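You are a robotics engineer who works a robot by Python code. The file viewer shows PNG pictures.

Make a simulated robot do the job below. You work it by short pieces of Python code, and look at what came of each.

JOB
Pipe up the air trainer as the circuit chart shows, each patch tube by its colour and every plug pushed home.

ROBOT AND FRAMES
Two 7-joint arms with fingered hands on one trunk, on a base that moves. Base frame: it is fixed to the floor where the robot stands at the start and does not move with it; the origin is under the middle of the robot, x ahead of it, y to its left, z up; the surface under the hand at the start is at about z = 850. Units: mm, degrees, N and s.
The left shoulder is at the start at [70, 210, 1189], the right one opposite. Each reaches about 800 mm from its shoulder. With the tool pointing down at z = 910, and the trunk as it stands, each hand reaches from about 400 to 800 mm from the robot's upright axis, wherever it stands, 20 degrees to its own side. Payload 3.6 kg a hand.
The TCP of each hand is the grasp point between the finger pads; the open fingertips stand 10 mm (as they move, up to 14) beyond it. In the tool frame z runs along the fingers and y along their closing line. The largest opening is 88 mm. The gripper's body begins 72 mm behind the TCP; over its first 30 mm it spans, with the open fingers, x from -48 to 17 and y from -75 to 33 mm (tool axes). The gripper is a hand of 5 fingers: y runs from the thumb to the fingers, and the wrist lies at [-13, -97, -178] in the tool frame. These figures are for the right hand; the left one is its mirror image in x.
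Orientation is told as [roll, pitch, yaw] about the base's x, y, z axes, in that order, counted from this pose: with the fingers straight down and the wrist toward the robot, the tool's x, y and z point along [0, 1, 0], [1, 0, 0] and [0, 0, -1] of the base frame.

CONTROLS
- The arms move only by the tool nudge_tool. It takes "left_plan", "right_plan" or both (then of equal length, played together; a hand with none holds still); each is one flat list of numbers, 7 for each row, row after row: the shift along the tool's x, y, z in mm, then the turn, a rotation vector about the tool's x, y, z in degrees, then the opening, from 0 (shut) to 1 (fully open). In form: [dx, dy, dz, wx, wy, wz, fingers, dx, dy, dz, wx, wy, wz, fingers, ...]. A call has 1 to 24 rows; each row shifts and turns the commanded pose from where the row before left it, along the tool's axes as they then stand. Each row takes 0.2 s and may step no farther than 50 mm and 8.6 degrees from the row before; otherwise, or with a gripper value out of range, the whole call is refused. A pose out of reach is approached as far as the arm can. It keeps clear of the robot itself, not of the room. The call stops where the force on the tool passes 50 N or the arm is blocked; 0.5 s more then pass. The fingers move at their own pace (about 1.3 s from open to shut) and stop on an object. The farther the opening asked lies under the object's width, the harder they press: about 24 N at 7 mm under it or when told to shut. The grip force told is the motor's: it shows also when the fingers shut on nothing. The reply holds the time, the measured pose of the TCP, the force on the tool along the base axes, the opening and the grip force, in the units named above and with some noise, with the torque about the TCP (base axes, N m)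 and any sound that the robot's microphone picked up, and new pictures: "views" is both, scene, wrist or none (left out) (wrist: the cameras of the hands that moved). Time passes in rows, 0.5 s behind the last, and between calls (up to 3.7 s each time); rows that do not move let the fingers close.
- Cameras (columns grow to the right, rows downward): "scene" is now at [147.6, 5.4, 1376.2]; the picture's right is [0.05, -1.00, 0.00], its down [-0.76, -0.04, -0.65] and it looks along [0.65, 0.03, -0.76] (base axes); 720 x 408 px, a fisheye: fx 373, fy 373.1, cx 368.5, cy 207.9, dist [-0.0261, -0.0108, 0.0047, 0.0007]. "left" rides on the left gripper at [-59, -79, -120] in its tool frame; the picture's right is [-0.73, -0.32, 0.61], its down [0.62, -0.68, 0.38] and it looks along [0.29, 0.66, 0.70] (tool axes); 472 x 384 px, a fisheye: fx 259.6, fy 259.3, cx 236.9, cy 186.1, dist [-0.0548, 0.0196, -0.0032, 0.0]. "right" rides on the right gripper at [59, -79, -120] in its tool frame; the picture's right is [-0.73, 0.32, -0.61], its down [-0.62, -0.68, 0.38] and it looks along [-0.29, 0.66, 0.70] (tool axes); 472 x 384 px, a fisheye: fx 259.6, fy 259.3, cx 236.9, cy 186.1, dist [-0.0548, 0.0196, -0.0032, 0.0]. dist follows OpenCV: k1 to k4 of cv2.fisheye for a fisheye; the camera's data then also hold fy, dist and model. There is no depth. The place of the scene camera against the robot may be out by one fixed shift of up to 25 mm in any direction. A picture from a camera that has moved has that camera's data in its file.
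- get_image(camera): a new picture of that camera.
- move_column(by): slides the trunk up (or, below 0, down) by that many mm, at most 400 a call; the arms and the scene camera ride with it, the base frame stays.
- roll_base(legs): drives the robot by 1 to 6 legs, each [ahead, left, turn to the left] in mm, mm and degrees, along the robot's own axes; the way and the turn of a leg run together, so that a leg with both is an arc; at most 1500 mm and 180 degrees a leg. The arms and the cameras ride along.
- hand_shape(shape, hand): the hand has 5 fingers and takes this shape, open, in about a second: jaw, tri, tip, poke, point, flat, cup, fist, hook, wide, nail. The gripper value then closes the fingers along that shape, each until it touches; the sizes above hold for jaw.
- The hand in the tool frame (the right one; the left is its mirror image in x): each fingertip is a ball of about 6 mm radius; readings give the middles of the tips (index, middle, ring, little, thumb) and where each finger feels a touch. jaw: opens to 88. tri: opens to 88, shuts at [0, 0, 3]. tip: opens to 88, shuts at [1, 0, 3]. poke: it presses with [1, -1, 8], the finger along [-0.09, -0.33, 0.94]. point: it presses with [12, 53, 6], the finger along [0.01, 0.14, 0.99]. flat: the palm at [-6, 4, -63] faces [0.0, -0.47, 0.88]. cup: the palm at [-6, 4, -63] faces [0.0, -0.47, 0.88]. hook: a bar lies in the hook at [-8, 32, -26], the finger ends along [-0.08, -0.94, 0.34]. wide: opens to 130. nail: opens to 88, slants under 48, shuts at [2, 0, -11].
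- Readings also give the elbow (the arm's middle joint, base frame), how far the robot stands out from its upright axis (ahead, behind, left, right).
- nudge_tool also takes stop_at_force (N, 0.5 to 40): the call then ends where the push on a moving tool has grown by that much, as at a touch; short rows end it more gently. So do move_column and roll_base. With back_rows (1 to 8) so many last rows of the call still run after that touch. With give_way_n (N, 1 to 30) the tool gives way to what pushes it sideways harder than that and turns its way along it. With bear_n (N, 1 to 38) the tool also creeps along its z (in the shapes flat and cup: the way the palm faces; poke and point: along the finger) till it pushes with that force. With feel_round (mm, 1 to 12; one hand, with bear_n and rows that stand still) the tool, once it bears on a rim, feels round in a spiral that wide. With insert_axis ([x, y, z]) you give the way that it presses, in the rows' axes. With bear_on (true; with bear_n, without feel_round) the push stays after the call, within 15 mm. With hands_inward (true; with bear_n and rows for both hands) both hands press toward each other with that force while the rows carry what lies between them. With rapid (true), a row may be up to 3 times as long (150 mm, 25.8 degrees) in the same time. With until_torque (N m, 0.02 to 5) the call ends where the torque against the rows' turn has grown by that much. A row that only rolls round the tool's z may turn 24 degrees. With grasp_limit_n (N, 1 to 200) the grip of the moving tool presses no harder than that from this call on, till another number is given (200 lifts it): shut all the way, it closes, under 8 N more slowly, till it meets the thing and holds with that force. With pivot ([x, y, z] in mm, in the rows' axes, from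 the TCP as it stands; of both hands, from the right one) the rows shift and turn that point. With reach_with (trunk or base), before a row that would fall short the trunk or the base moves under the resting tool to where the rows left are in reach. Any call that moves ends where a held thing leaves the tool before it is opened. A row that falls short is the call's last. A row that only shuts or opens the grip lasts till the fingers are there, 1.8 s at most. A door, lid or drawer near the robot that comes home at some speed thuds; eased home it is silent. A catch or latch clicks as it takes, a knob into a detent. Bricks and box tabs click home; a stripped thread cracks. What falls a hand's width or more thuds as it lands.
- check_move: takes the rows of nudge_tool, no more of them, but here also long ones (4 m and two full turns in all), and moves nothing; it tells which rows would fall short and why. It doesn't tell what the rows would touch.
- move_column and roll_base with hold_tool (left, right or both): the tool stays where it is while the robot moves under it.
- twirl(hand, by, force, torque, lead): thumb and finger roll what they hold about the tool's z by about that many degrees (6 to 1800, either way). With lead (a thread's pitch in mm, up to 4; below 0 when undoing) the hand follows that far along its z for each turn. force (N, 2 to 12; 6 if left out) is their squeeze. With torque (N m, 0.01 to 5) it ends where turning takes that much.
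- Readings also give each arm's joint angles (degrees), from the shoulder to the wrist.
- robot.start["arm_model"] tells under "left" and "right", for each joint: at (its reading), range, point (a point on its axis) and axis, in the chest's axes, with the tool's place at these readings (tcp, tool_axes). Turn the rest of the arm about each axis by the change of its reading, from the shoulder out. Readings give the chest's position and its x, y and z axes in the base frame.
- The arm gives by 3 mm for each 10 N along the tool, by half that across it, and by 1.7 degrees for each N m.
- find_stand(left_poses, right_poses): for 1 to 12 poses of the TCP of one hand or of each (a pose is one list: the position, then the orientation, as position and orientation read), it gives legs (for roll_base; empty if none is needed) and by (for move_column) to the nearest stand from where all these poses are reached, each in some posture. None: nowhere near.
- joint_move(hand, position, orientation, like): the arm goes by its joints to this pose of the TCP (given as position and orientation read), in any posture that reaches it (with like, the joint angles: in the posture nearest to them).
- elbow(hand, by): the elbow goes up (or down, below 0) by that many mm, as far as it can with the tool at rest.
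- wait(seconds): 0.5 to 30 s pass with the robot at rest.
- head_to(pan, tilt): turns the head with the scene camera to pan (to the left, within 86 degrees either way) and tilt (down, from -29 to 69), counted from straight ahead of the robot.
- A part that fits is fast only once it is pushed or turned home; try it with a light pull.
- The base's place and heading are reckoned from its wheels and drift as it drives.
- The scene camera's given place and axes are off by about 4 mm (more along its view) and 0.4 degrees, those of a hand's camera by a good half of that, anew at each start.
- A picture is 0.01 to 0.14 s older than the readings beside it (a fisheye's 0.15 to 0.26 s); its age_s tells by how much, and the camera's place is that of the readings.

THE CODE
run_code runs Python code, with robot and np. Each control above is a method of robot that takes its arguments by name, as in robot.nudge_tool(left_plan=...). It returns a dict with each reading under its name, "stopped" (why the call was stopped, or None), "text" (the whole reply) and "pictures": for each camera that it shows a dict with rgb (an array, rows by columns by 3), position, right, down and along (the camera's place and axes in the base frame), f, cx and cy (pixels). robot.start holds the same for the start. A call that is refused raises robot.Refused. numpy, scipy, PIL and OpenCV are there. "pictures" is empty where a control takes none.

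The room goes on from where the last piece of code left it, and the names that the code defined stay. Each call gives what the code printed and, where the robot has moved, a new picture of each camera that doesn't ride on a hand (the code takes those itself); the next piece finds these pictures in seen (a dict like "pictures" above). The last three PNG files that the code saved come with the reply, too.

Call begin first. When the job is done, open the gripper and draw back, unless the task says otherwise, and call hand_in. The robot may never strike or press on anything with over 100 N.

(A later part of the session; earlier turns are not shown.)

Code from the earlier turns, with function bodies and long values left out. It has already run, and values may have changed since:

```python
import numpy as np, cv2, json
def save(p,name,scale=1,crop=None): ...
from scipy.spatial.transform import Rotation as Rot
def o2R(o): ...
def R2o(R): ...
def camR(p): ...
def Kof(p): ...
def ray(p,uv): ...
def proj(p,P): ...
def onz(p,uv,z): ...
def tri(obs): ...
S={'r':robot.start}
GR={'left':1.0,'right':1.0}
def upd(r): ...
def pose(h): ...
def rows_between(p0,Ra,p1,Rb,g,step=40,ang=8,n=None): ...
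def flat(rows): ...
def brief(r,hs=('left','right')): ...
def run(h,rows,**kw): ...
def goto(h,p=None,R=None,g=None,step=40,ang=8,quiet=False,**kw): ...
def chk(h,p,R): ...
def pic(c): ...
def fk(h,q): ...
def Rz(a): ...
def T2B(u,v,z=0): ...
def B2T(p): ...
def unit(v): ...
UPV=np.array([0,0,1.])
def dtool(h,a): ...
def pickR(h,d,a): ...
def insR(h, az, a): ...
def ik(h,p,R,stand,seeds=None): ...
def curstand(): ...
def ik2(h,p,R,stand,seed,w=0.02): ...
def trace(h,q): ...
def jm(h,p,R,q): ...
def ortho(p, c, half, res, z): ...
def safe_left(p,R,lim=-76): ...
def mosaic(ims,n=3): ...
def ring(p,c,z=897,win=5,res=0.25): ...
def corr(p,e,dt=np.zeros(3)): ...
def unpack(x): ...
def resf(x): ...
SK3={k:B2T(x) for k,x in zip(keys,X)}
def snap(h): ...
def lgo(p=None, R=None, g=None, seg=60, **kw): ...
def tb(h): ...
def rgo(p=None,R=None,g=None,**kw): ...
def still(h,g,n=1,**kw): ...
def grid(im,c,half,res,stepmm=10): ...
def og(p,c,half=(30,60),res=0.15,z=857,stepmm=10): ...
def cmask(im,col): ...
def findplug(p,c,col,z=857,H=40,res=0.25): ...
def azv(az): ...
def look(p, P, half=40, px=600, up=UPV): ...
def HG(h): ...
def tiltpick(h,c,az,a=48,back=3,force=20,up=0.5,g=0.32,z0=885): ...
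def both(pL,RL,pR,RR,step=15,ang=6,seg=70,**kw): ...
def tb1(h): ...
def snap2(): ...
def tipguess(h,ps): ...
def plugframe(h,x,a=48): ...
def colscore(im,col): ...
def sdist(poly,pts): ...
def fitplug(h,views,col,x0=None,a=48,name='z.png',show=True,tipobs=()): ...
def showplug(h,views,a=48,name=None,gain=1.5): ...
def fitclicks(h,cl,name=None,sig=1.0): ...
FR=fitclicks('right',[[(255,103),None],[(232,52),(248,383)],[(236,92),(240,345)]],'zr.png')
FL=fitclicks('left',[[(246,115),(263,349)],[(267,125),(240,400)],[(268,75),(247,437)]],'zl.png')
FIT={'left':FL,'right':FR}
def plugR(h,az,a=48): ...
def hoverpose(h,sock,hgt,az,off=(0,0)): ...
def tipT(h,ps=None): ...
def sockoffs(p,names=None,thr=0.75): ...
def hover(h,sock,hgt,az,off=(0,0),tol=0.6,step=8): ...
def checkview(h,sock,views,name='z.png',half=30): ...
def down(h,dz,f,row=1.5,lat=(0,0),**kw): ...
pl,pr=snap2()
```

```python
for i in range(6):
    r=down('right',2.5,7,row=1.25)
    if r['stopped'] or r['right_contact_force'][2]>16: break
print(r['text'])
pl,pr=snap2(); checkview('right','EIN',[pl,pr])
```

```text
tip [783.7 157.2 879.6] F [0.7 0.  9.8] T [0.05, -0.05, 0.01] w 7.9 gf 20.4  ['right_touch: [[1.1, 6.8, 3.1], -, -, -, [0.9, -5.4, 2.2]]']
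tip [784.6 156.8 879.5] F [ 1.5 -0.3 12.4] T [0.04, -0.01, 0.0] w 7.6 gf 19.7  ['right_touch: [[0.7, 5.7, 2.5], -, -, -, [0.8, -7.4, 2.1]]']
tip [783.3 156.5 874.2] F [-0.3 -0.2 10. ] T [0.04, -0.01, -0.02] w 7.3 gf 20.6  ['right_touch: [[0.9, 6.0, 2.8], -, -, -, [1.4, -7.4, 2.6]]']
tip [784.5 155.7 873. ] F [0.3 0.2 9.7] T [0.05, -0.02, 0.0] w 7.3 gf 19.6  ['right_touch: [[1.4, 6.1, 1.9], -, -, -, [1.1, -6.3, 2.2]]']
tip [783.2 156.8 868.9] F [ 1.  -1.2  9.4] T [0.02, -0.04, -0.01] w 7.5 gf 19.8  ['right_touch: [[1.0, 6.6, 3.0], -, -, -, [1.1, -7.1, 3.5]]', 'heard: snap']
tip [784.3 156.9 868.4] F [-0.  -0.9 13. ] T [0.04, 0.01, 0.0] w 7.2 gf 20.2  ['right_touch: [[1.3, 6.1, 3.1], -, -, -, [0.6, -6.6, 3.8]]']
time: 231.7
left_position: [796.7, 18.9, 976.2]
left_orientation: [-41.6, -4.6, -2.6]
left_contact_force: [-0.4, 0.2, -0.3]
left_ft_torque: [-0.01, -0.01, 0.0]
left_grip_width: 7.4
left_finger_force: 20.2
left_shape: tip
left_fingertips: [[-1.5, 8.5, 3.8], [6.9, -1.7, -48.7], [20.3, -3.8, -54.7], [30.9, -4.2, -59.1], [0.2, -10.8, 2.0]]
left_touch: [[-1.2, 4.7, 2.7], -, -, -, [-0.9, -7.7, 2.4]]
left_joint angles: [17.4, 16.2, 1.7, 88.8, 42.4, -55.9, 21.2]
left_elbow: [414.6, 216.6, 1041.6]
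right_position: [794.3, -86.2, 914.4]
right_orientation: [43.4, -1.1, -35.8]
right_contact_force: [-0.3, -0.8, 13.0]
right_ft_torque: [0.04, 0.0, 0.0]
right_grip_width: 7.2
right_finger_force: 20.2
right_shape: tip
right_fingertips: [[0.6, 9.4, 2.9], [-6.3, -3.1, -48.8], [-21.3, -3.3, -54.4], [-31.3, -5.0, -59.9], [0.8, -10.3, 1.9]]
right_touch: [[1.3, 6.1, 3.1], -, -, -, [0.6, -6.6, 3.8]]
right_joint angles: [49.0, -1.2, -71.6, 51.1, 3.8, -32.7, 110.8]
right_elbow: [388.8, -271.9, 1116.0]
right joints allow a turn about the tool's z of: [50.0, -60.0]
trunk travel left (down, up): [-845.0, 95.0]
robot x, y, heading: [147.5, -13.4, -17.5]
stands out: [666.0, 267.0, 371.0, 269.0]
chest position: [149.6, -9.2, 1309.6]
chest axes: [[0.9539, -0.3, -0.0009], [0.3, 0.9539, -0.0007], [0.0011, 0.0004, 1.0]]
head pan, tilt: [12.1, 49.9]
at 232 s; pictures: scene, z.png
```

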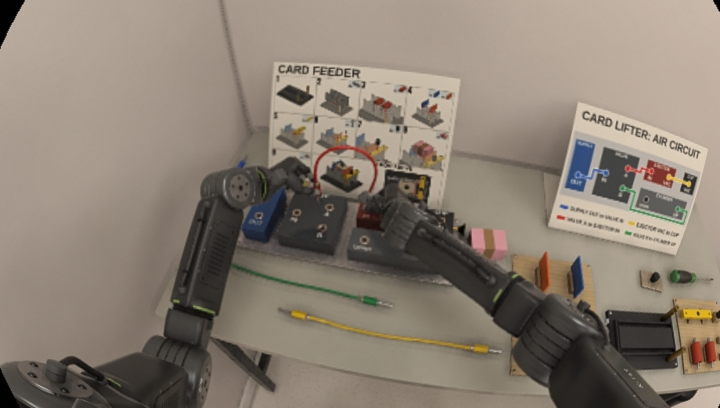

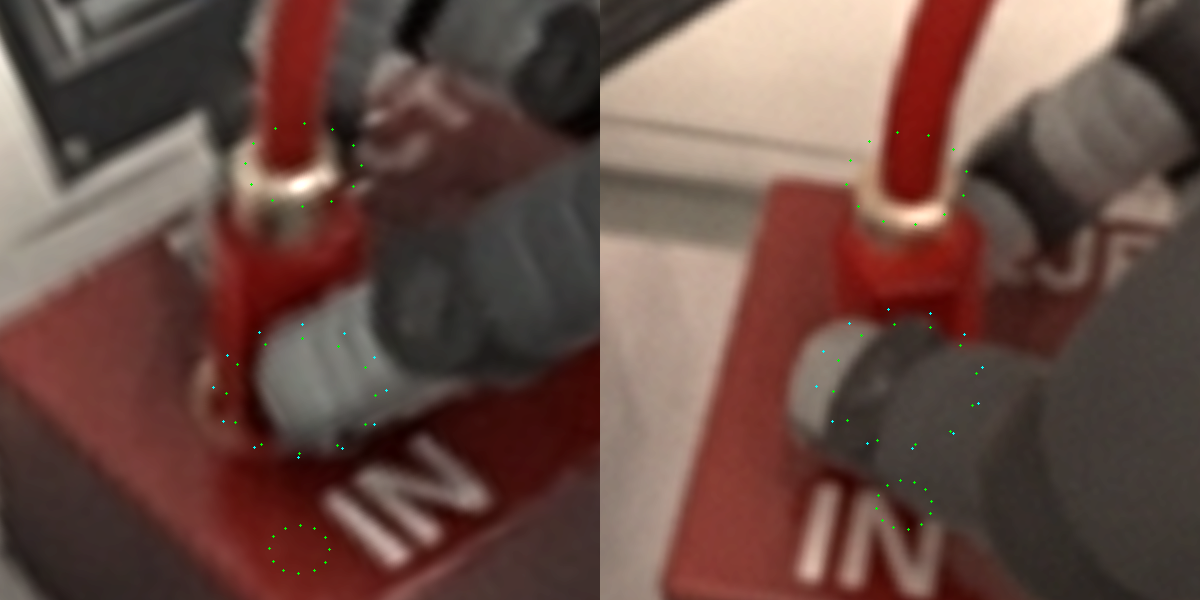

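```python
r=down('right',1.5,6,row=0.75)
def relax(h):
    # take the load off before letting go
    for i in range(4):
        r=upd(robot.wait(seconds=0.5)); F=np.array(r[h+'_contact_force'])
        if np.linalg.norm(F)<2.0: break
        d=F*np.array([0.2,0.2,0.33]); r=run(h,[list(pose(h)[1].T@d)+[0,0,0,GR[h]]])
    print('relaxed',tipT(h),B2T(r[h+'_contact_force']))
relax('right')
r=down('right',-1.5,4,row=0.75)
relax('right')
r=still('right',0.30)
pl,pr=snap2(); checkview(None,'EIN',[pl,pr])
```

```text
tip [785.3 156.  866.6] F [ 1.1  1.9 15.4] T [0.05, -0.02, -0.02] w 8.8 gf 20.3  ['right_touch: [[0.5, 6.2, 3.2], -, -, -, [0.8, -7.3, 1.8]]']
relaxed [784.3 157.3 869.3] [-1.7  1.5  2. ]
tip [785.  157.6 870.3] F [-1.6  1.2 -2.1] T [-0.02, 0.08, -0.01] w 8.6 gf 19.9  ['right_touch: [[1.4, 5.7, 3.3], -, -, -, [-0.3, -6.8, 2.8]]']
relaxed [785.  157.6 870.3] [ 1.1  0.7 -0.5]
right T [784.2 157.4 916.3] o [43.1, -0.9, -35.9] F [ 0.5 -0.3  0.1] w 25.9 gf 0.0 q [ 49.  -1. -71.  52.   4. -34. 110.] el [ 449. -139. 1114.] 
   > left_touch: [[-1.1, 5.9, 2.7], -, -, -, [-1.0, -8.5, 2.2]]
at 241 s; pictures: scene, z.png
```

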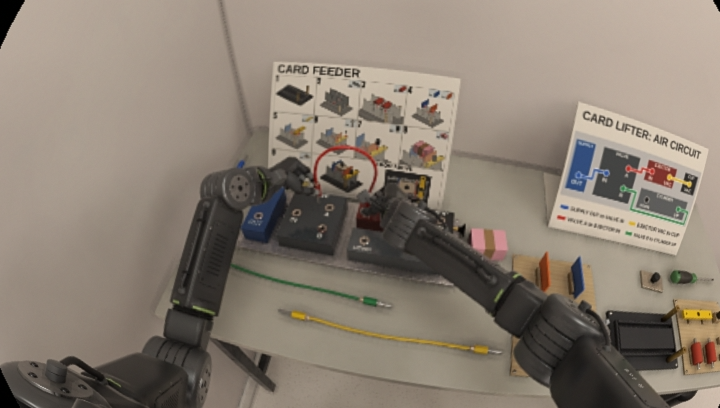

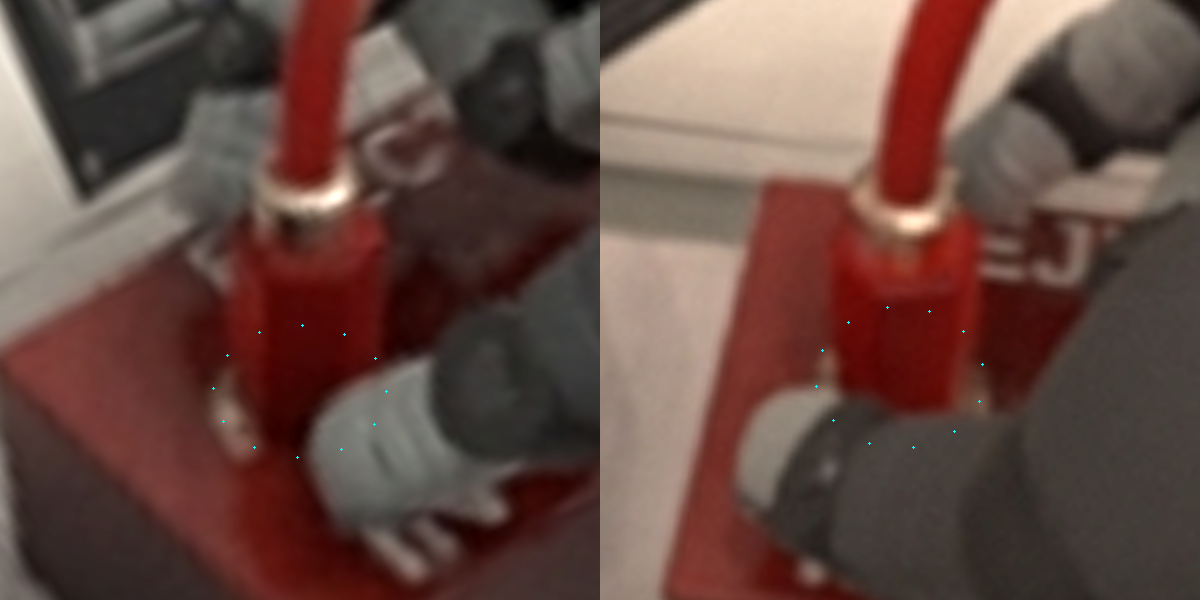

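```python
def retreat(h,az,hor=40,up=18):
    p,R=pose(h); r=goto(h,p-azv(az)*hor+[0,0,up],R,quiet=True,step=8,stop_at_force=5); tb(h); return r
r=retreat('right',72)
r=rgo(T2B(730,125,950),insR('right',80,48),step=15)
r=hover('left','A',10,-75); r=hover('left','A',3,-75)
pl,pr=snap2(); sockoffs(pl); sockoffs(pr)
checkview('left','A',[pl,pr]); checkview(None,'EIN',[pl,pr],'y.png')
```

```text
right T [770.8 119.3 935.2] o [43.1, -0.9, -35.9] F [-2.1  0.1  0.2] w 25.5 gf 0.1 q [ 48.   9. -71.  68.   6. -40. 110.] el [ 447. -199. 1111.] 
   > left_touch: [[-0.6, 4.7, 2.9], -, -, -, [-1.0, -8.0, 2.3]]
right T [730.5 123.2 949.6] o [42.2, -0.3, -27.6] F [-1.1  0.5  0.7] w 25.5 gf 0.0 q [ 48.  15. -74.  80.  14. -42. 103.] el [ 446. -225. 1114.] 
   > left_touch: [[-1.3, 4.6, 2.9], -, -, -, [-1.1, -7.9, 1.6]]
left T [769.8 242.3 961.8] o [-41.1, -5.0, -2.6] F [ 0.1  0.  -0.1] w 7.3 gf 20.3 q [ 20.  14.  -0.  84.  41. -52.  20.] el [ 343.  321. 1043.]
tip [771.7 238.3 910.6] target [771.9 238.3 910. ]
left T [770.1 243.1 953.8] o [-41.6, -4.9, -2.6] F [-1.1 -0.  -0.5] w 7.3 gf 19.8 q [ 19.  14.   0.  82.  42. -51.  18.] el [ 340.  324. 1039.]
tip [772.1 238.7 902.7] target [771.9 238.3 903. ]
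left VIN[-0.8  1.5]0.85 A[-1.   1.2]0.78 B[-1.   1.3]0.93 EVAC[-1.   1.2]0.90
right OUT[0.5 1.5]0.88 VIN[0.8 1. ]0.93 A[0.5 0.7]0.80 DOWN[0.8 1. ]0.92
at 250 s; pictures: scene, z.png, y.png
```

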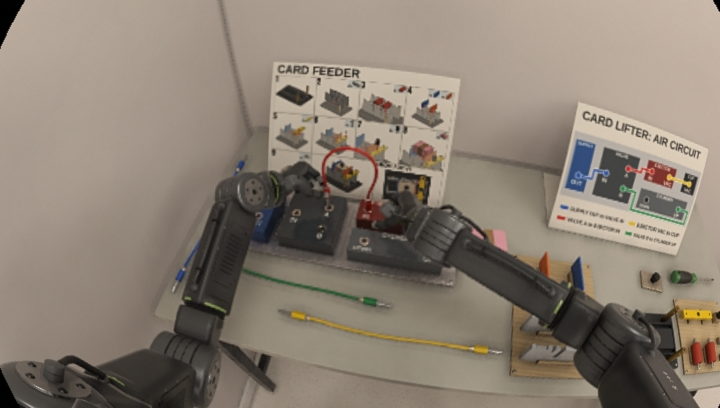

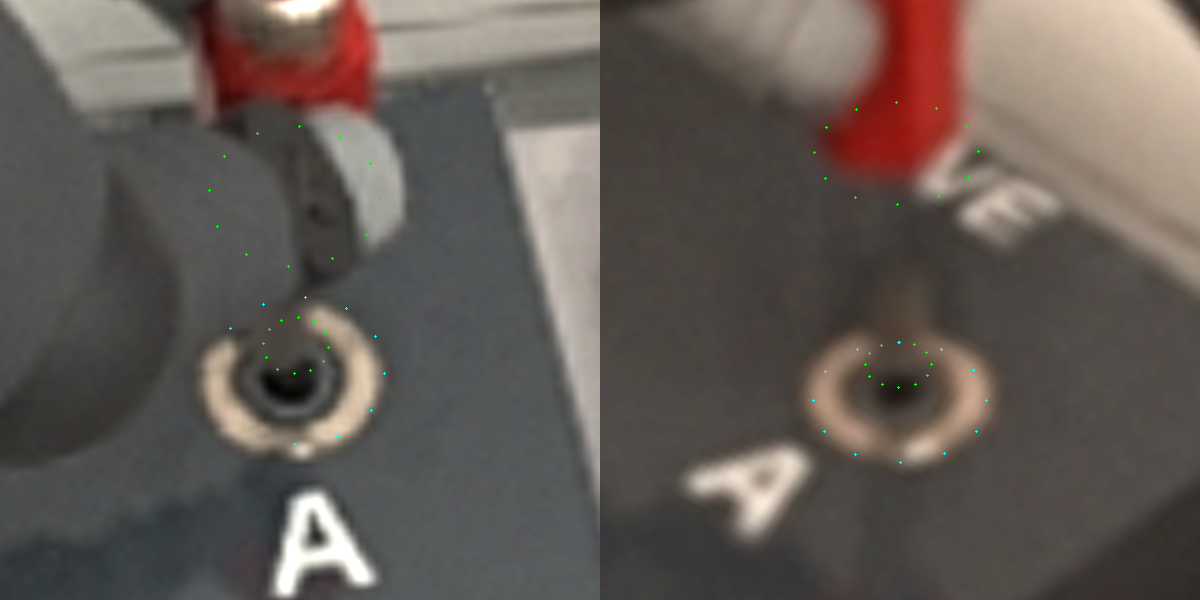

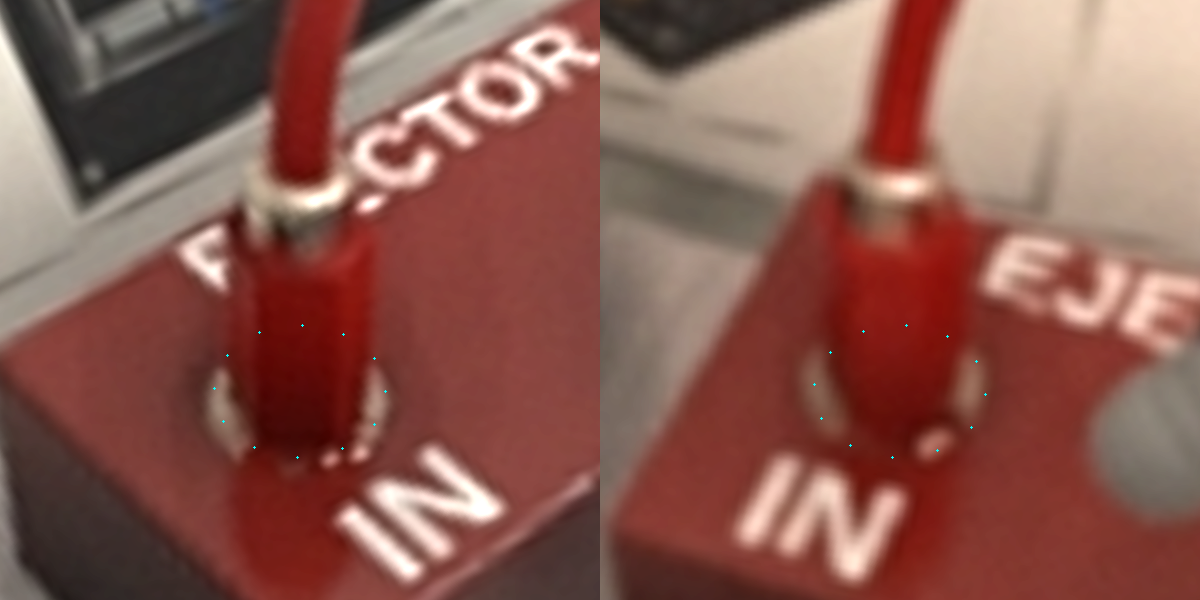

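```python
def insert(h,ztop=900,fmax=19):
    snapped=False
    # free part
    while tipT(h)[2]>ztop-12:
        r=down(h,5,5)
        if r['stopped'] or r[h+'_contact_force'][2]>7: 
            if tipT(h)[2]>ztop-8: print('blocked early'); return False
            break
    for i in range(16):
        r=down(h,2.5,8,row=1.25)
        F=r[h+'_contact_force'][2]
        if 'snap' in r['text'] or 'click' in r['text']: snapped=True
        if snapped and F>13.5: break
        if F>fmax or tipT(h)[2]<ztop-38: break
    print('snapped',snapped); return snapped
ok=insert('left')
pl,pr=snap2(); checkview('left','A',[pl,pr])
```

```text
tip [773.  239.  896.4] F [-0.2  0.  -0.4] T [-0.02, 0.03, -0.02] w 7.3 gf 19.7  ['left_touch: [[-1.1, 6.0, 3.2], -, -, -, [-0.8, -6.8, 1.5]]']
tip [772.9 239.6 894.1] F [-0.3  0.2 -0.4] T [-0.02, 0.03, 0.0] w 7.3 gf 20.0  ['left_touch: [[-1.2, 6.2, 3.3], -, -, -, [-0.8, -6.2, 2.1]]']
tip [772.4 240.5 887.7] F [-1.2 -0.3 -0.1] T [-0.05, 0.0, 0.03] w 7.3 gf 19.8  ['left_touch: [[-1.0, 5.5, 2.6], -, -, -, [-0.8, -6.5, 2.2]]']
tip [773.5 238.  886.8] F [-1.1  0.7  3.4] T [0.01, 0.08, 0.01] w 7.4 gf 20.1  ['left_touch: [[-1.5, 5.6, 2.8], -, -, -, [-0.6, -6.7, 2.2]]']
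tip [772.5 239.9 885.3] F [-0.3  0.1  4.9] T [0.0, 0.0, 0.01] w 7.4 gf 19.9  ['left_touch: [[-0.4, 6.3, 3.0], -, -, -, [-1.3, -7.2, 1.8]]']
tip [773.  239.3 883.2] F [-0.2  0.8  3.4] T [-0.01, 0.02, -0.04] w 7.4 gf 19.6  ['left_touch: [[-0.9, 6.1, 3.3], -, -, -, [-2.1, -6.7, 2.3]]']
tip [773.5 238.8 879.2] F [0.6 1.  3.8] T [-0.01, 0.02, 0.0] w 7.4 gf 19.9  ['left_touch: [[-0.8, 6.3, 3.1], -, -, -, [-1.5, -7.1, 2.0]]']
tip [772.4 240.2 878.7] F [1.2 1.2 6.2] T [-0.02, -0.06, -0.02] w 7.9 gf 19.3  ['left_touch: [[-1.3, 6.4, 3.1], -, -, -, [-2.3, -7.2, 2.2]]']
tip [772.9 238.4 876.9] F [0.  0.9 8.2] T [0.0, 0.03, 0.0] w 8.0 gf 20.3  ['left_touch: [[-0.9, 5.8, 3.1], -, -, -, [-2.3, -7.4, 2.1]]']
tip [773.1 239.9 876.9] F [-0.5  0.4 11.8] T [-0.01, 0.02, -0.01] w 8.0 gf 20.4  ['left_touch: [[-0.6, 5.8, 3.1], -, -, -, [-2.0, -6.6, 2.9]]']
tip [774.2 238.6 873.5] F [-0.5 -0.1 10. ] T [-0.01, -0.01, 0.01] w 7.6 gf 20.1  ['left_touch: [[-1.8, 6.5, 3.2], -, -, -, [-2.1, -6.3, 2.5]]']
tip [774.3 238.8 869.9] F [-0.2  0.4 10.7] T [-0.01, 0.02, -0.01] w 8.2 gf 19.8  ['left_touch: [[-0.9, 5.9, 3.4], -, -, -, [-1.0, -7.0, 2.1]]']
tip [774.1 239.  868.6] F [ 2.3 -0.9 10.4] T [-0.07, 0.01, -0.01] w 8.2 gf 19.9  ['left_touch: [[-0.4, 5.9, 3.2], -, -, -, [-0.7, -6.5, 2.0]]']
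tip [773.5 238.3 865.7] F [ 0.1  0.  10. ] T [-0.03, 0.03, 0.04] w 8.2 gf 20.0  ['left_touch: [[-1.2, 5.5, 2.5], -, -, -, [-1.1, -6.8, 1.9]]', 'heard: snap']
tip [773.5 238.4 865.3] F [-0.1 -0.3 13. ] T [-0.01, 0.04, -0.01] w 8.3 gf 19.8  ['left_touch: [[-1.5, 6.9, 2.9], -, -, -, [-0.9, -7.1, 1.9]]']
tip [771.1 239.1 866.6] F [-0.1 -1.  17.4] T [-0.07, 0.02, -0.01] w 8.5 gf 20.5  ['left_touch: [[-1.8, 5.6, 3.1], -, -, -, [-1.3, -7.1, 1.6]]']
snapped True
at 265 s; pictures: scene, z.png
```

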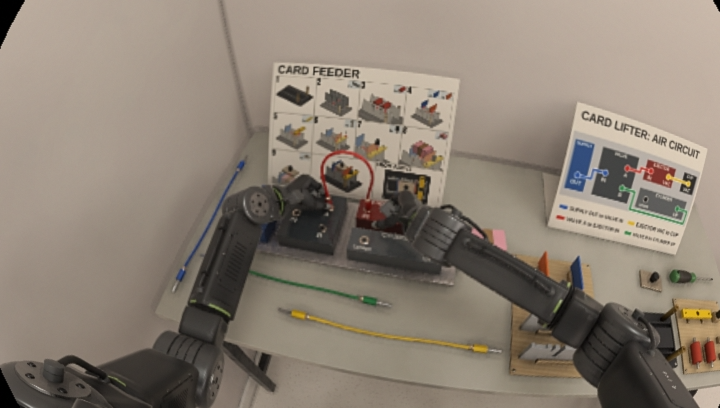

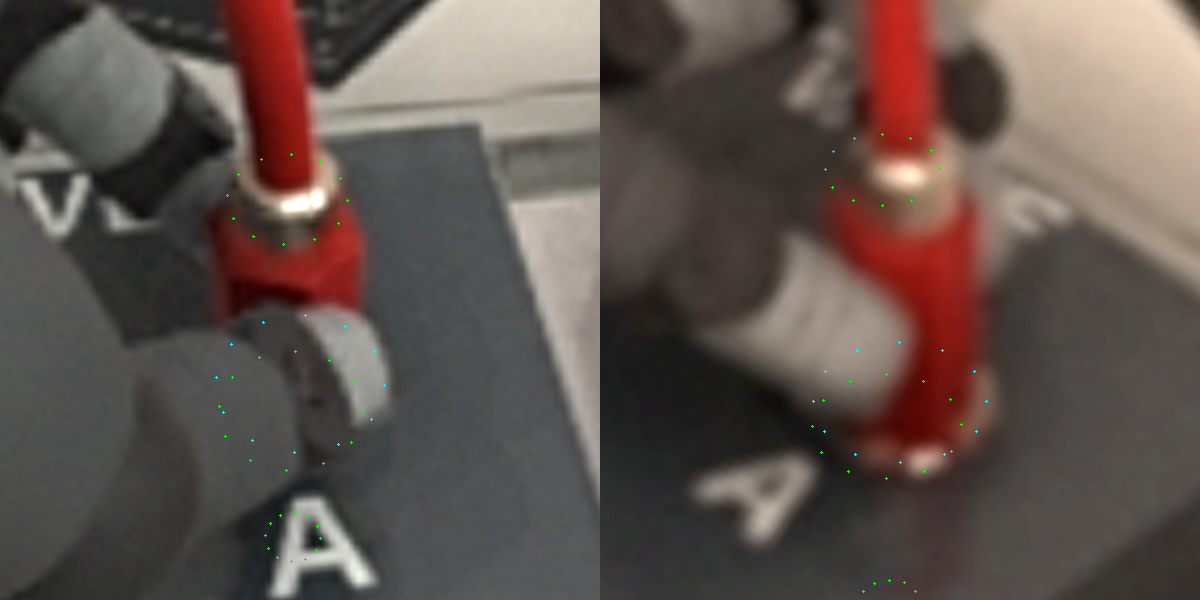

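```python
relax('left'); r=still('left',0.30)
r=retreat('left',-75)
r=both(T2B(640,290,970),insR('left',-75,48),T2B(640,20,970),insR('right',80,48),step=25)
pl,pr=snap2(); save(mosaic([pl['rgb'],pr['rgb']],2),'r.png',1.6)
r=rgo(T2B(535,-100,905),pickR('right',azv(-90),10),g=0.32)
r=lgo(T2B(538,250,905),pickR('left',azv(90),10),g=0.32)
pl,pr=snap2(); print(findplug(pl,(536,241),'yellow'),findplug(pr,(532,-103),'yellow'))
save(np.vstack([og(pl,(536,241),(25,60)),og(pr,(532,-103),(25,60))]),'o.png')
```

```text
relaxed [772.8 238.1 868.3] [ 1.4 -0.9  2.4]
left T [771.  242.3 919.4] o [-41.3, -4.8, -2.6] F [-0.8 -0.8 -0.3] w 28.9 gf 0.2 q [ 19.  14.  -1.  76.  45. -46.  13.] el [ 340.  321. 1038.] 
left T [759.2 281.7 935.4] o [-41.3, -4.8, -2.6] F [-0.6  0.2  0. ] w 28.9 gf 0.1 q [ 18.  18.   2.  79.  49. -50.  12.] el [ 331.  340. 1043.] 
left T [638.8 290.2 970.5] o [-42.2, -0.1, -2.5] F [-0.7 -0.7  0.2] w 28.9 gf 0.1 q [ -3.  22.  11. 109.  50. -61.  24.] el [ 228.  363. 1025.]
right T [639.7  19.9 971.3] o [42.2, 0.4, -27.8] F [ 0.3  0.8 -0.5] w 25.5 gf 0.0 q [ 41.  40. -73. 112.  11. -48. 108.] el [ 388. -349. 1123.] 
right T [534.9 -99.5 904.1] o [-9.8, -0.6, -17.6] F [-0.2 -0.1  0.6] w 25.9 gf 0.0 q [  82.   31. -134.  125.   19.  -81.  117.] el [ 483. -314. 1251.] 
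left T [537.1 250.9 905. ] o [9.9, -0.2, -17.5] F [ 1.2 -0.2  1.2] w 29.1 gf 0.1 q [-12.  23. -17. 127.  -6. -77.  24.] el [ 181.  358. 1026.] 
(array([537.3, 241.1]), np.float64(84.50437422923876), array([27.5, 15.3])) (array([ 531.8, -105.8]), np.float64(94.40022808940155), array([26.9, 15.7]))
at 283 s; pictures: scene, r.png, o.png
```

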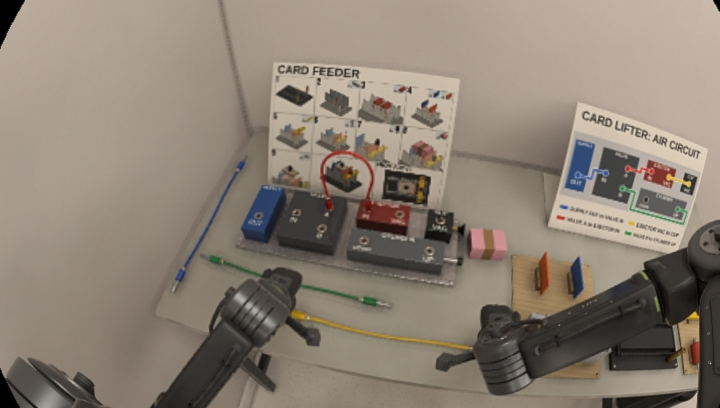

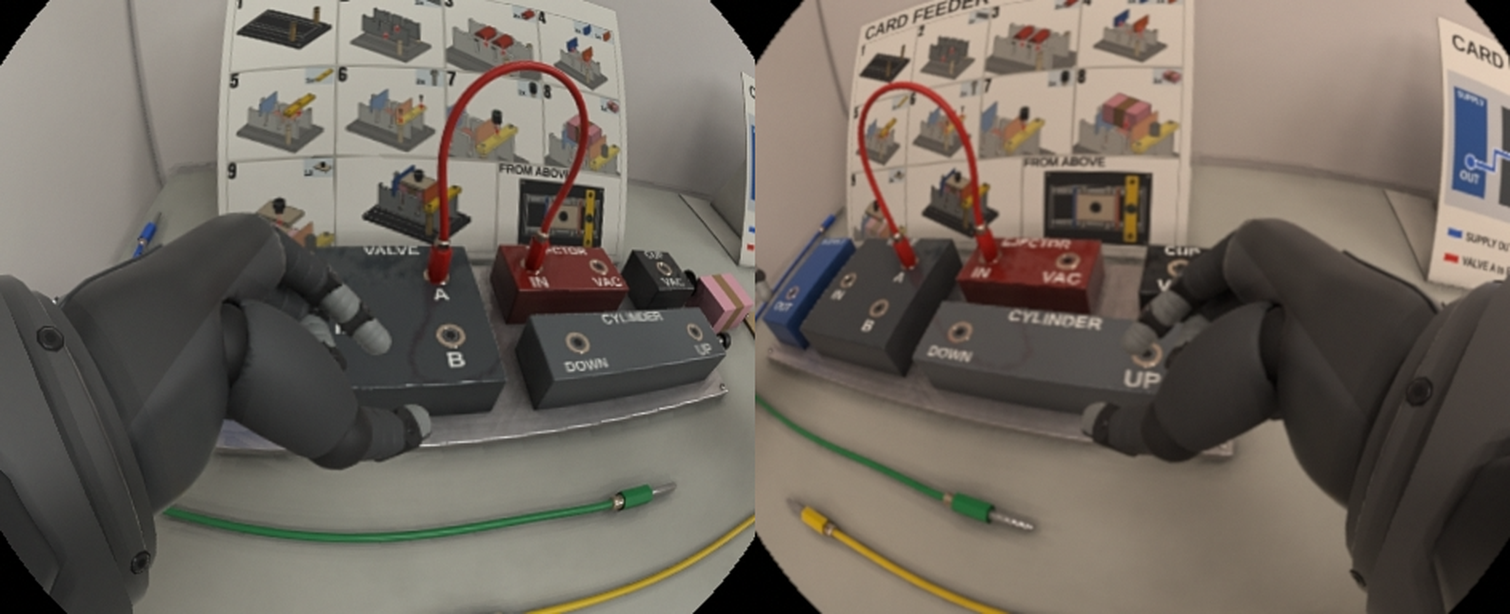

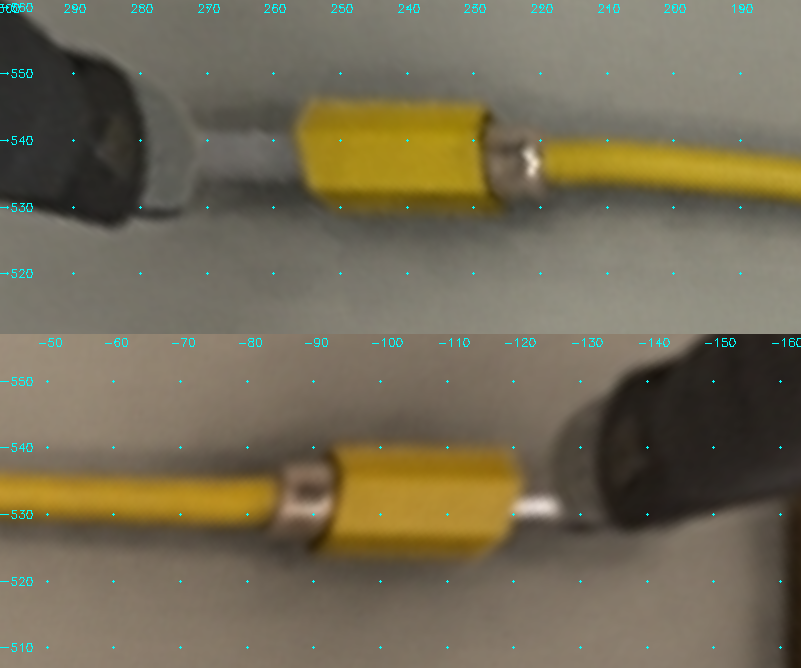

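```python
def elbow_low(h,z=1015):
    for i in range(3):
        dz=z-S['r'][h+'_elbow'][2]
        if dz>-12: break
        upd(robot.elbow(hand=h,by=float(dz)))
    tb1(h)
r=rgo(T2B(550,-60,960),insR('right',85,65))
elbow_low('right',1005)
r=rgo(T2B(535,-95,895),pickR('right',azv(-90.7),20))
chk('right',T2B(532,-101,860),pickR('right',azv(-90.7),48))
```

```text
right T [550.5 -58.8 960.8] o [24.8, 0.3, -22.6] F [-1.   0.2 -1.4] w 25.9 gf 0.0 q [  78.   50. -122.  130.    6.  -56.  129.] el [ 424. -396. 1251.] 
right T [550.  -58.8 960.9] o [25.1, 0.0, -22.4] F [-0.4  0.4 -0.4] w 25.9 gf 0.1 q [-10.  12. -14. 131.  12. -74.  34.] el [ 189. -231. 1010.]
right T [534.5 -95.3 895.1] o [-20.3, -0.2, -18.3] F [0.  0.3 0. ] w 25.9 gf 0.0 q [-11.   3. -28. 119. -35. -81.  18.] el [ 185. -177. 1001.] 
every row is in reach
right fingertips at the last pose, as now bent (base frame): [[495.0, -265.0, 857.0], [482.0, -232.0, 891.0], [479.0, -235.0, 906.0], [476.0, -237.0, 916.0], [457.0, -252.0, 857.0]]
at 290 s; pictures: scene
```

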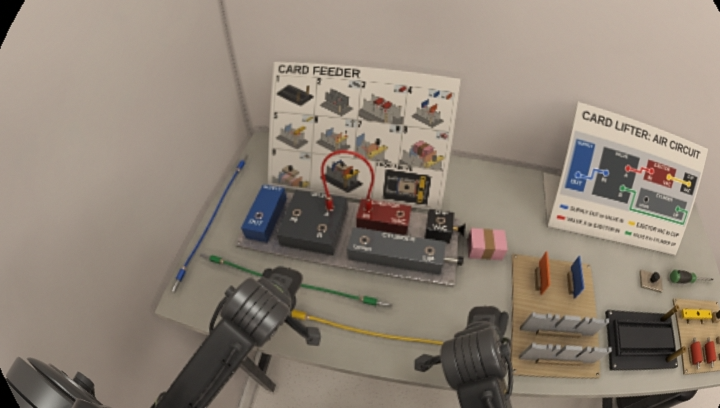

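```python
r=tiltpick('right',(531.8,-105.8),-90.7,back=4,up=0.8)
```

```text
right T [532.5 -98.6 883.4] o [-47.6, 0.5, -18.4] F [-0.9 -0.2  0.7] w 25.9 gf 0.0 q [-10.  -6. -32. 102. -66. -81.  14.] el [ 186. -125. 1008.] 
right T [ 533.3 -101.2  870.9] o [-48.0, -0.1, -17.9] F [-0.3  0.5 -0.4] w 25.9 gf 0.1 q [-10.  -6. -32. 100. -66. -80.  17.] el [ 183. -128. 1008.] 
right T [533.6 -99.9 858.4] o [-48.0, 0.0, -18.4] F [ 0.3 -0.2  0.4] w 26.8 gf 0.0 q [ -9.  -4. -33.  97. -65. -81.  20.] el [ 192. -133. 1008.] stopped in row 6 (right hand): the force on the tool changed by as much as was asked; the commanded pose now lies on the row's line, as far along as the tool got
right T [ 533.7 -100.   858.6] o [-48.0, -0.1, -18.4] F [-0.6 -0.7  2.7] w 11.1 gf 19.9 q [ -9.  -4. -33.  97. -65. -81.  20.] el [ 192. -133. 1008.] 
   > right_touch: [[0.9, 10.3, 4.8], -, -, -, [0.4, -7.8, 4.1]]
right T [ 533.6 -100.   858.6] o [-48.0, -0.1, -18.4] F [-0.4 -0.1  1.7] w 7.8 gf 9.1 q [ -9.  -4. -33.  97. -65. -81.  20.] el [ 192. -133. 1008.] 
   > right_touch: [[0.7, 8.2, 2.6], -, -, -, [0.5, -5.1, 3.1]]
[1.5, 8.4, 3.2] [-0.1, -6.1, 1.3]
at 298 s; pictures: scene, r.png
```

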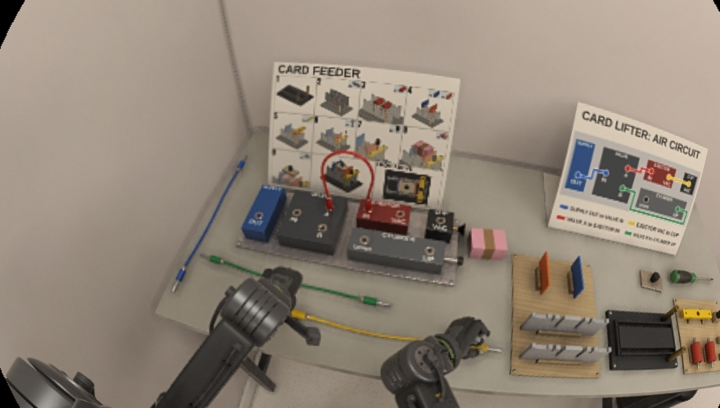

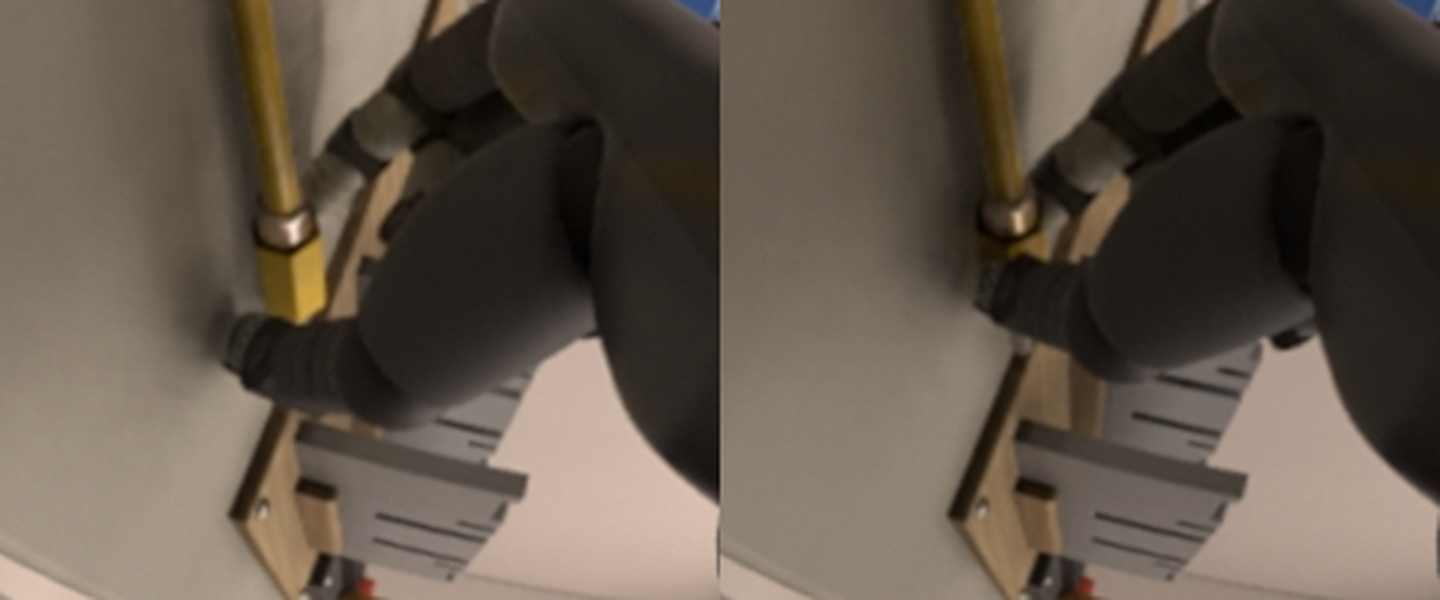

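```python
r=rgo(T2B(533,-98,880),step=6); print(r['right_fingertips'][0],r['right_fingertips'][4])
r=rgo(T2B(533,-82,897),pickR('right',azv(-90),20),step=10,ang=5)
r=rgo(T2B(533,-62,900),pickR('right',azv(-90),-5),step=10,ang=5); print(r['right_fingertips'][0],r['right_fingertips'][4])
pl,pr=snap2(); print(findplug(pl,(536,241),'yellow'))
save(og(pl,(536,241),(25,60)),'o.png'); save(mosaic([pl['rgb'],pr['rgb']],2),'r.png',1.6)
```

```text
right T [531.3 -98.  879.2] o [-48.0, 0.0, -18.4] F [-0.8  0.8 -0.6] w 7.1 gf 8.6 q [-10.  -6. -32. 101. -67. -81.  16.] el [ 187. -122. 1009.] 
   > right_touch: [[1.2, 8.4, 2.7], -, -, -, [0.4, -4.9, 1.3]]
[1.5, 8.4, 3.2] [0.9, -6.9, 2.0]
right T [535.  -82.  898.6] o [-20.3, 0.0, -17.4] F [ 0.2 -0.5 -0.3] w 6.1 gf 9.1 q [-12.  -2. -26. 118. -38. -79.  14.] el [ 174. -150. 1004.] 
   > right_touch: [[1.0, 7.2, 2.3], -, -, -, [0.2, -5.0, 1.8]]
right T [532.7 -62.8 899.3] o [5.1, -0.3, -17.4] F [ 0.5  0.6 -0.5] w 6.1 gf 9.1 q [-14.   4. -20. 124.  -9. -73.  21.] el [ 167. -187. 1007.] 
   > right_touch: [[1.7, 7.5, 2.9], -, -, -, [1.2, -5.7, 2.2]]
[1.5, 8.4, 3.2] [0.9, -6.9, 2.0]
(array([538.3, 255.5]), np.float64(86.06772977248485), array([28. , 15.4]))
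at 303 s; pictures: scene, o.png, r.png
```

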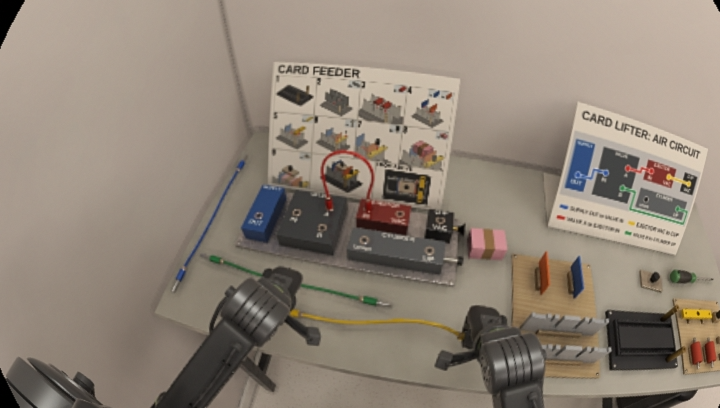

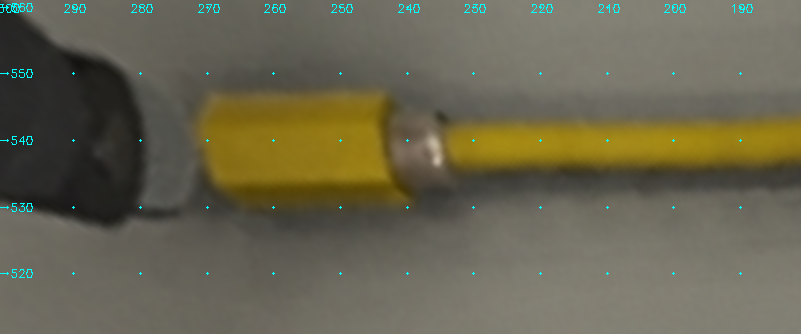

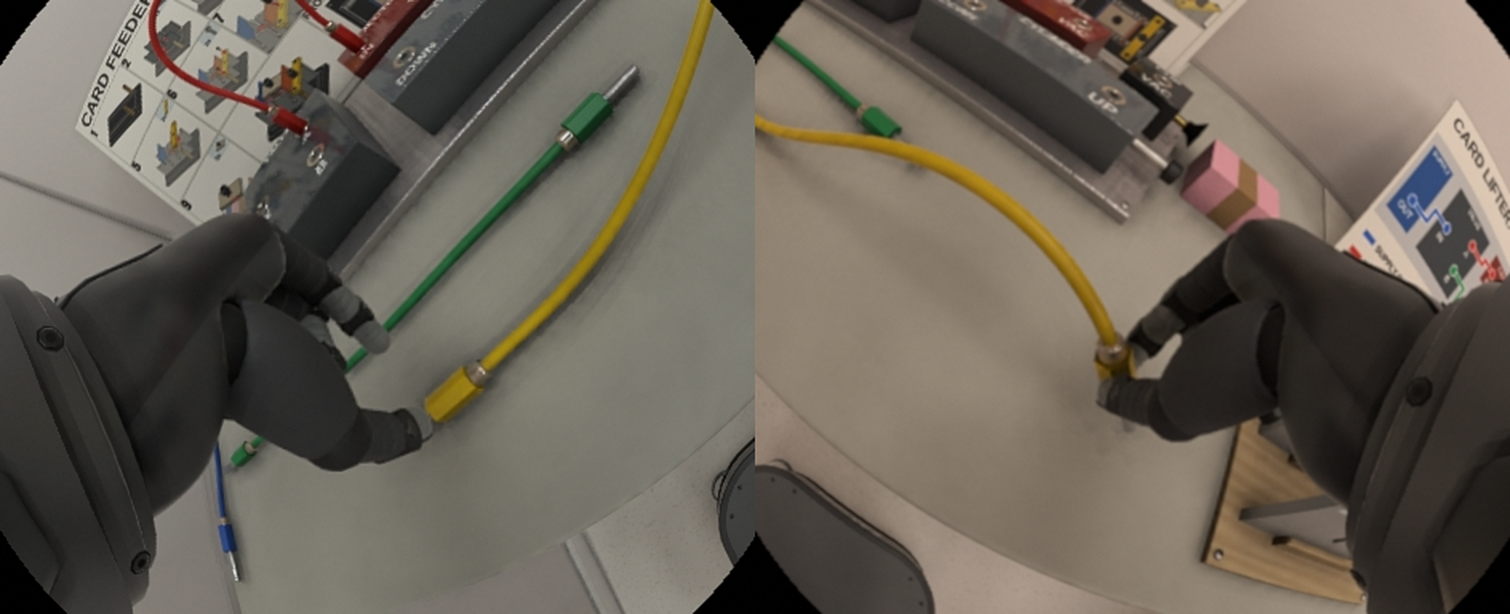

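```python
chk('left',T2B(538,251,860),pickR('left',azv(89.5),48))
r=tiltpick('left',(538.3,255.5),89.5,back=2.5,up=0.8)
```

```text
every row is in reach
left fingertips at the last pose, as now bent (base frame): [[608.0, 73.0, 858.0], [577.0, 54.0, 892.0], [576.0, 59.0, 907.0], [577.0, 62.0, 917.0], [569.0, 85.0, 858.0]]
left T [539.4 250.8 884.9] o [48.2, -0.1, -18.4] F [ 0.1  0.  -0.1] w 29.1 gf 0.0 q [-12.   3. -25. 110. -57. -76.  10.] el [ 174.  248. 1002.] 
   > right_touch: [[0.5, 8.3, 2.7], -, -, -, [0.0, -6.2, 1.4]]
left T [538.9 250.9 871.5] o [47.8, -0.1, -17.9] F [ 0.4 -0.2 -0.1] w 29.1 gf 0.0 q [-12.   3. -24. 107. -57. -74.  12.] el [ 174.  248. 1002.] 
   > right_touch: [[0.9, 7.5, 3.1], -, -, -, [0.1, -6.3, 2.1]]
left T [540.2 250.3 858. ] o [47.8, 0.0, -17.9] F [ 0.2 -0.9  0.3] w 29.2 gf 0.0 q [-12.   3. -24. 105. -58. -73.  14.] el [ 176.  247. 1006.] stopped in row 7 (left hand): the force on the tool changed by as much as was asked; the commanded pose now lies on the row's line, as far along as the tool got
   > left_touch: [-, -, -, -, [-3.8, -23.7, 9.8]]
   > right_touch: [[1.7, 7.3, 2.3], -, -, -, [-0.4, -6.3, 2.6]]
left T [540.8 249.9 860.3] o [47.8, -0.2, -17.9] F [0.3 0.1 4.7] w 10.2 gf 20.3 q [-12.   3. -24. 105. -58. -73.  14.] el [ 176.  247. 1006.] 
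   > left_touch: [[-0.9, 8.3, 4.2], -, -, -, [-1.6, -6.3, 2.6]]
   > right_touch: [[1.0, 7.1, 2.0], -, -, -, [0.6, -5.6, 2.4]]
left T [540.8 249.9 860.5] o [47.8, -0.2, -17.9] F [0.1 1.2 4.2] w 10.2 gf 20.0 q [-12.   3. -24. 105. -58. -73.  14.] el [ 176.  247. 1006.] 
   > left_touch: [[-1.9, 6.9, 3.7], -, -, -, [-1.1, -7.0, 2.9]]
   > right_touch: [[1.3, 7.0, 1.9], -, -, -, [1.6, -5.3, 2.1]]
[-1.2, 10.0, 3.7] [1.0, -9.0, 1.7]
at 313 s; pictures: scene, r.png
```

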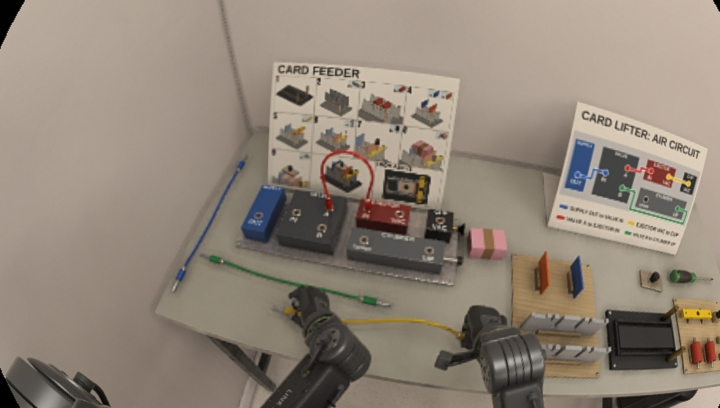

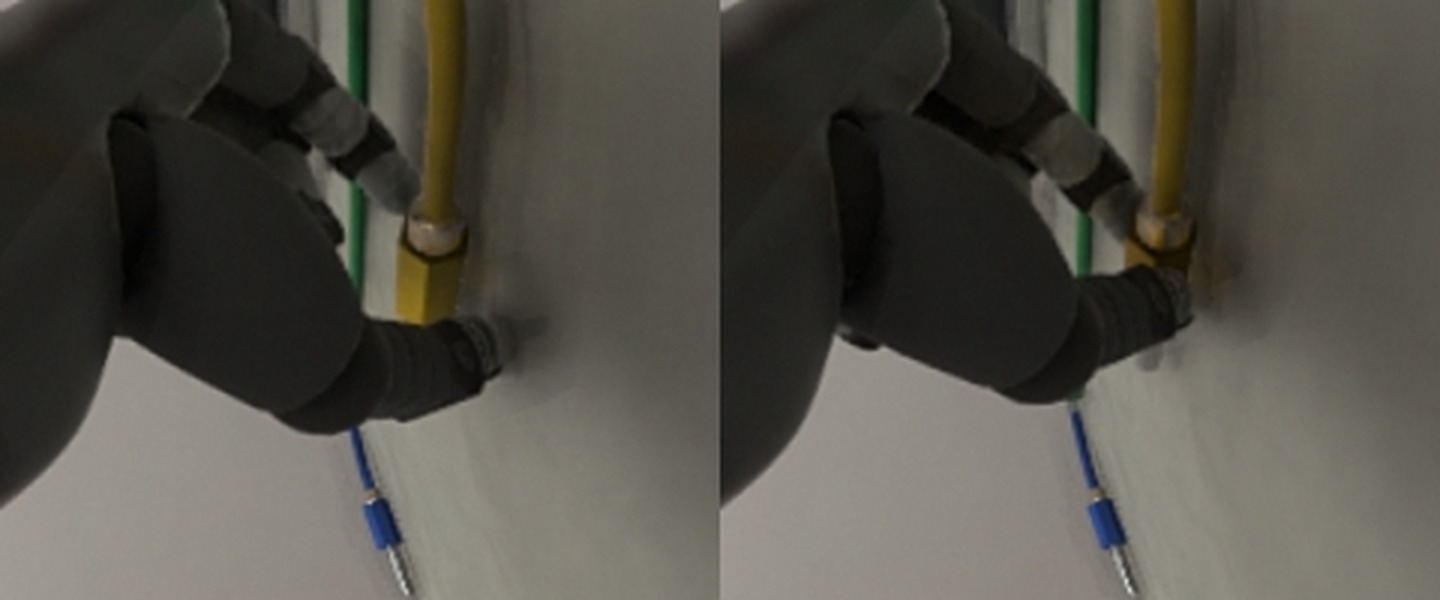

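```python
r=lgo(T2B(540,243,885),step=6)
r=lgo(T2B(540,210,915),pickR('left',azv(90),5),step=12,ang=6)
r=both(T2B(545,150,935),insR('left',-90,48),T2B(540,-35,935),insR('right',90,48))
r=both(T2B(640,110,965),insR('left',-80,48),T2B(680,10,975),insR('right',80,48))
V2=snap2()
r=both(T2B(690,110,985),insR('left',-85,48),T2B(630,10,960),insR('right',85,48))
V3=snap2()
showplug('right',[V2[1],V2[0],V3[0]],name='zr.png'); showplug('left',[V2[0],V2[1],V3[1]],name='zl.png')
```

```text
left T [539.1 247.5 870.2] o [47.8, -0.1, -17.9] F [-0.1 -0.3 -0.2] w 0.0 gf 9.1 q [-12.   2. -25. 107. -58. -74.  12.] el [ 173.  248. 1003.] stopped in row 5 (left hand): the held thing left the tool; the commanded pose is now the measured one
   > right_touch: [[1.5, 7.1, 3.1], -, -, -, [2.3, -5.9, 1.5]]
left T [539.2 209.6 914.3] o [5.4, 0.0, -17.6] F [0.1 0.1 0.6] w 0.5 gf 20.4 q [-14.   2. -10. 128. -11. -77.   7.] el [ 169.  252. 1006.] 
   > right_touch: [[1.8, 6.6, 1.5], -, -, -, [1.0, -5.8, 2.8]]
left T [545.9 150.5 934.9] o [-41.8, 0.0, -17.6] F [ 0.2 -0.4 -0.7] w 0.5 gf 20.2 q [-16.  11.  -0. 122.  43. -61.  16.] el [ 160.  304. 1011.]
right T [540.8 -37.7 933.9] o [41.7, -0.1, -17.5] F [ 0.2  0.7 -0.2] w 7.5 gf 8.7 q [-15.  15. -11. 123.  34. -56.  28.] el [ 168. -247. 1017.] 
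   > right_touch: [[1.5, 6.7, 2.1], -, -, -, [1.5, -6.4, 2.1]]
left T [640.1 106.6 964.1] o [-42.0, 0.1, -7.7] F [ 0.6  0.3 -0.1] w 0.5 gf 19.7 q [  2.  12. -14. 113.  25. -59.  42.] el [ 248.  305. 1007.]
right T [680.4   8.6 975.3] o [42.0, 0.0, -27.8] F [-0.3 -0.3 -0.7] w 7.5 gf 8.2 q [ 13.  12. -25. 105.  20. -57.  54.] el [ 309. -227. 1025.] 
   > right_touch: [[2.6, 6.7, 1.7], -, -, -, [0.4, -6.3, 2.5]]
left T [689.6 110.3 984.9] o [-42.2, -0.1, -12.5] F [ 0.1  0.1 -0.5] w 0.5 gf 20.4 q [ 13.  14. -15. 103.  34. -61.  37.] el [ 309.  310. 1026.]
right T [629.5  10.4 961.2] o [42.3, 0.0, -22.4] F [ 0.8 -0.1  0.1] w 7.5 gf 9.7 q [  6.  17. -26. 112.  24. -55.  51.] el [ 273. -252. 1013.] 
   > right_touch: [[2.4, 7.0, 1.6], -, -, -, [0.8, -6.1, 2.1]]
at 327 s; pictures: scene, zr.png, zl.png
```

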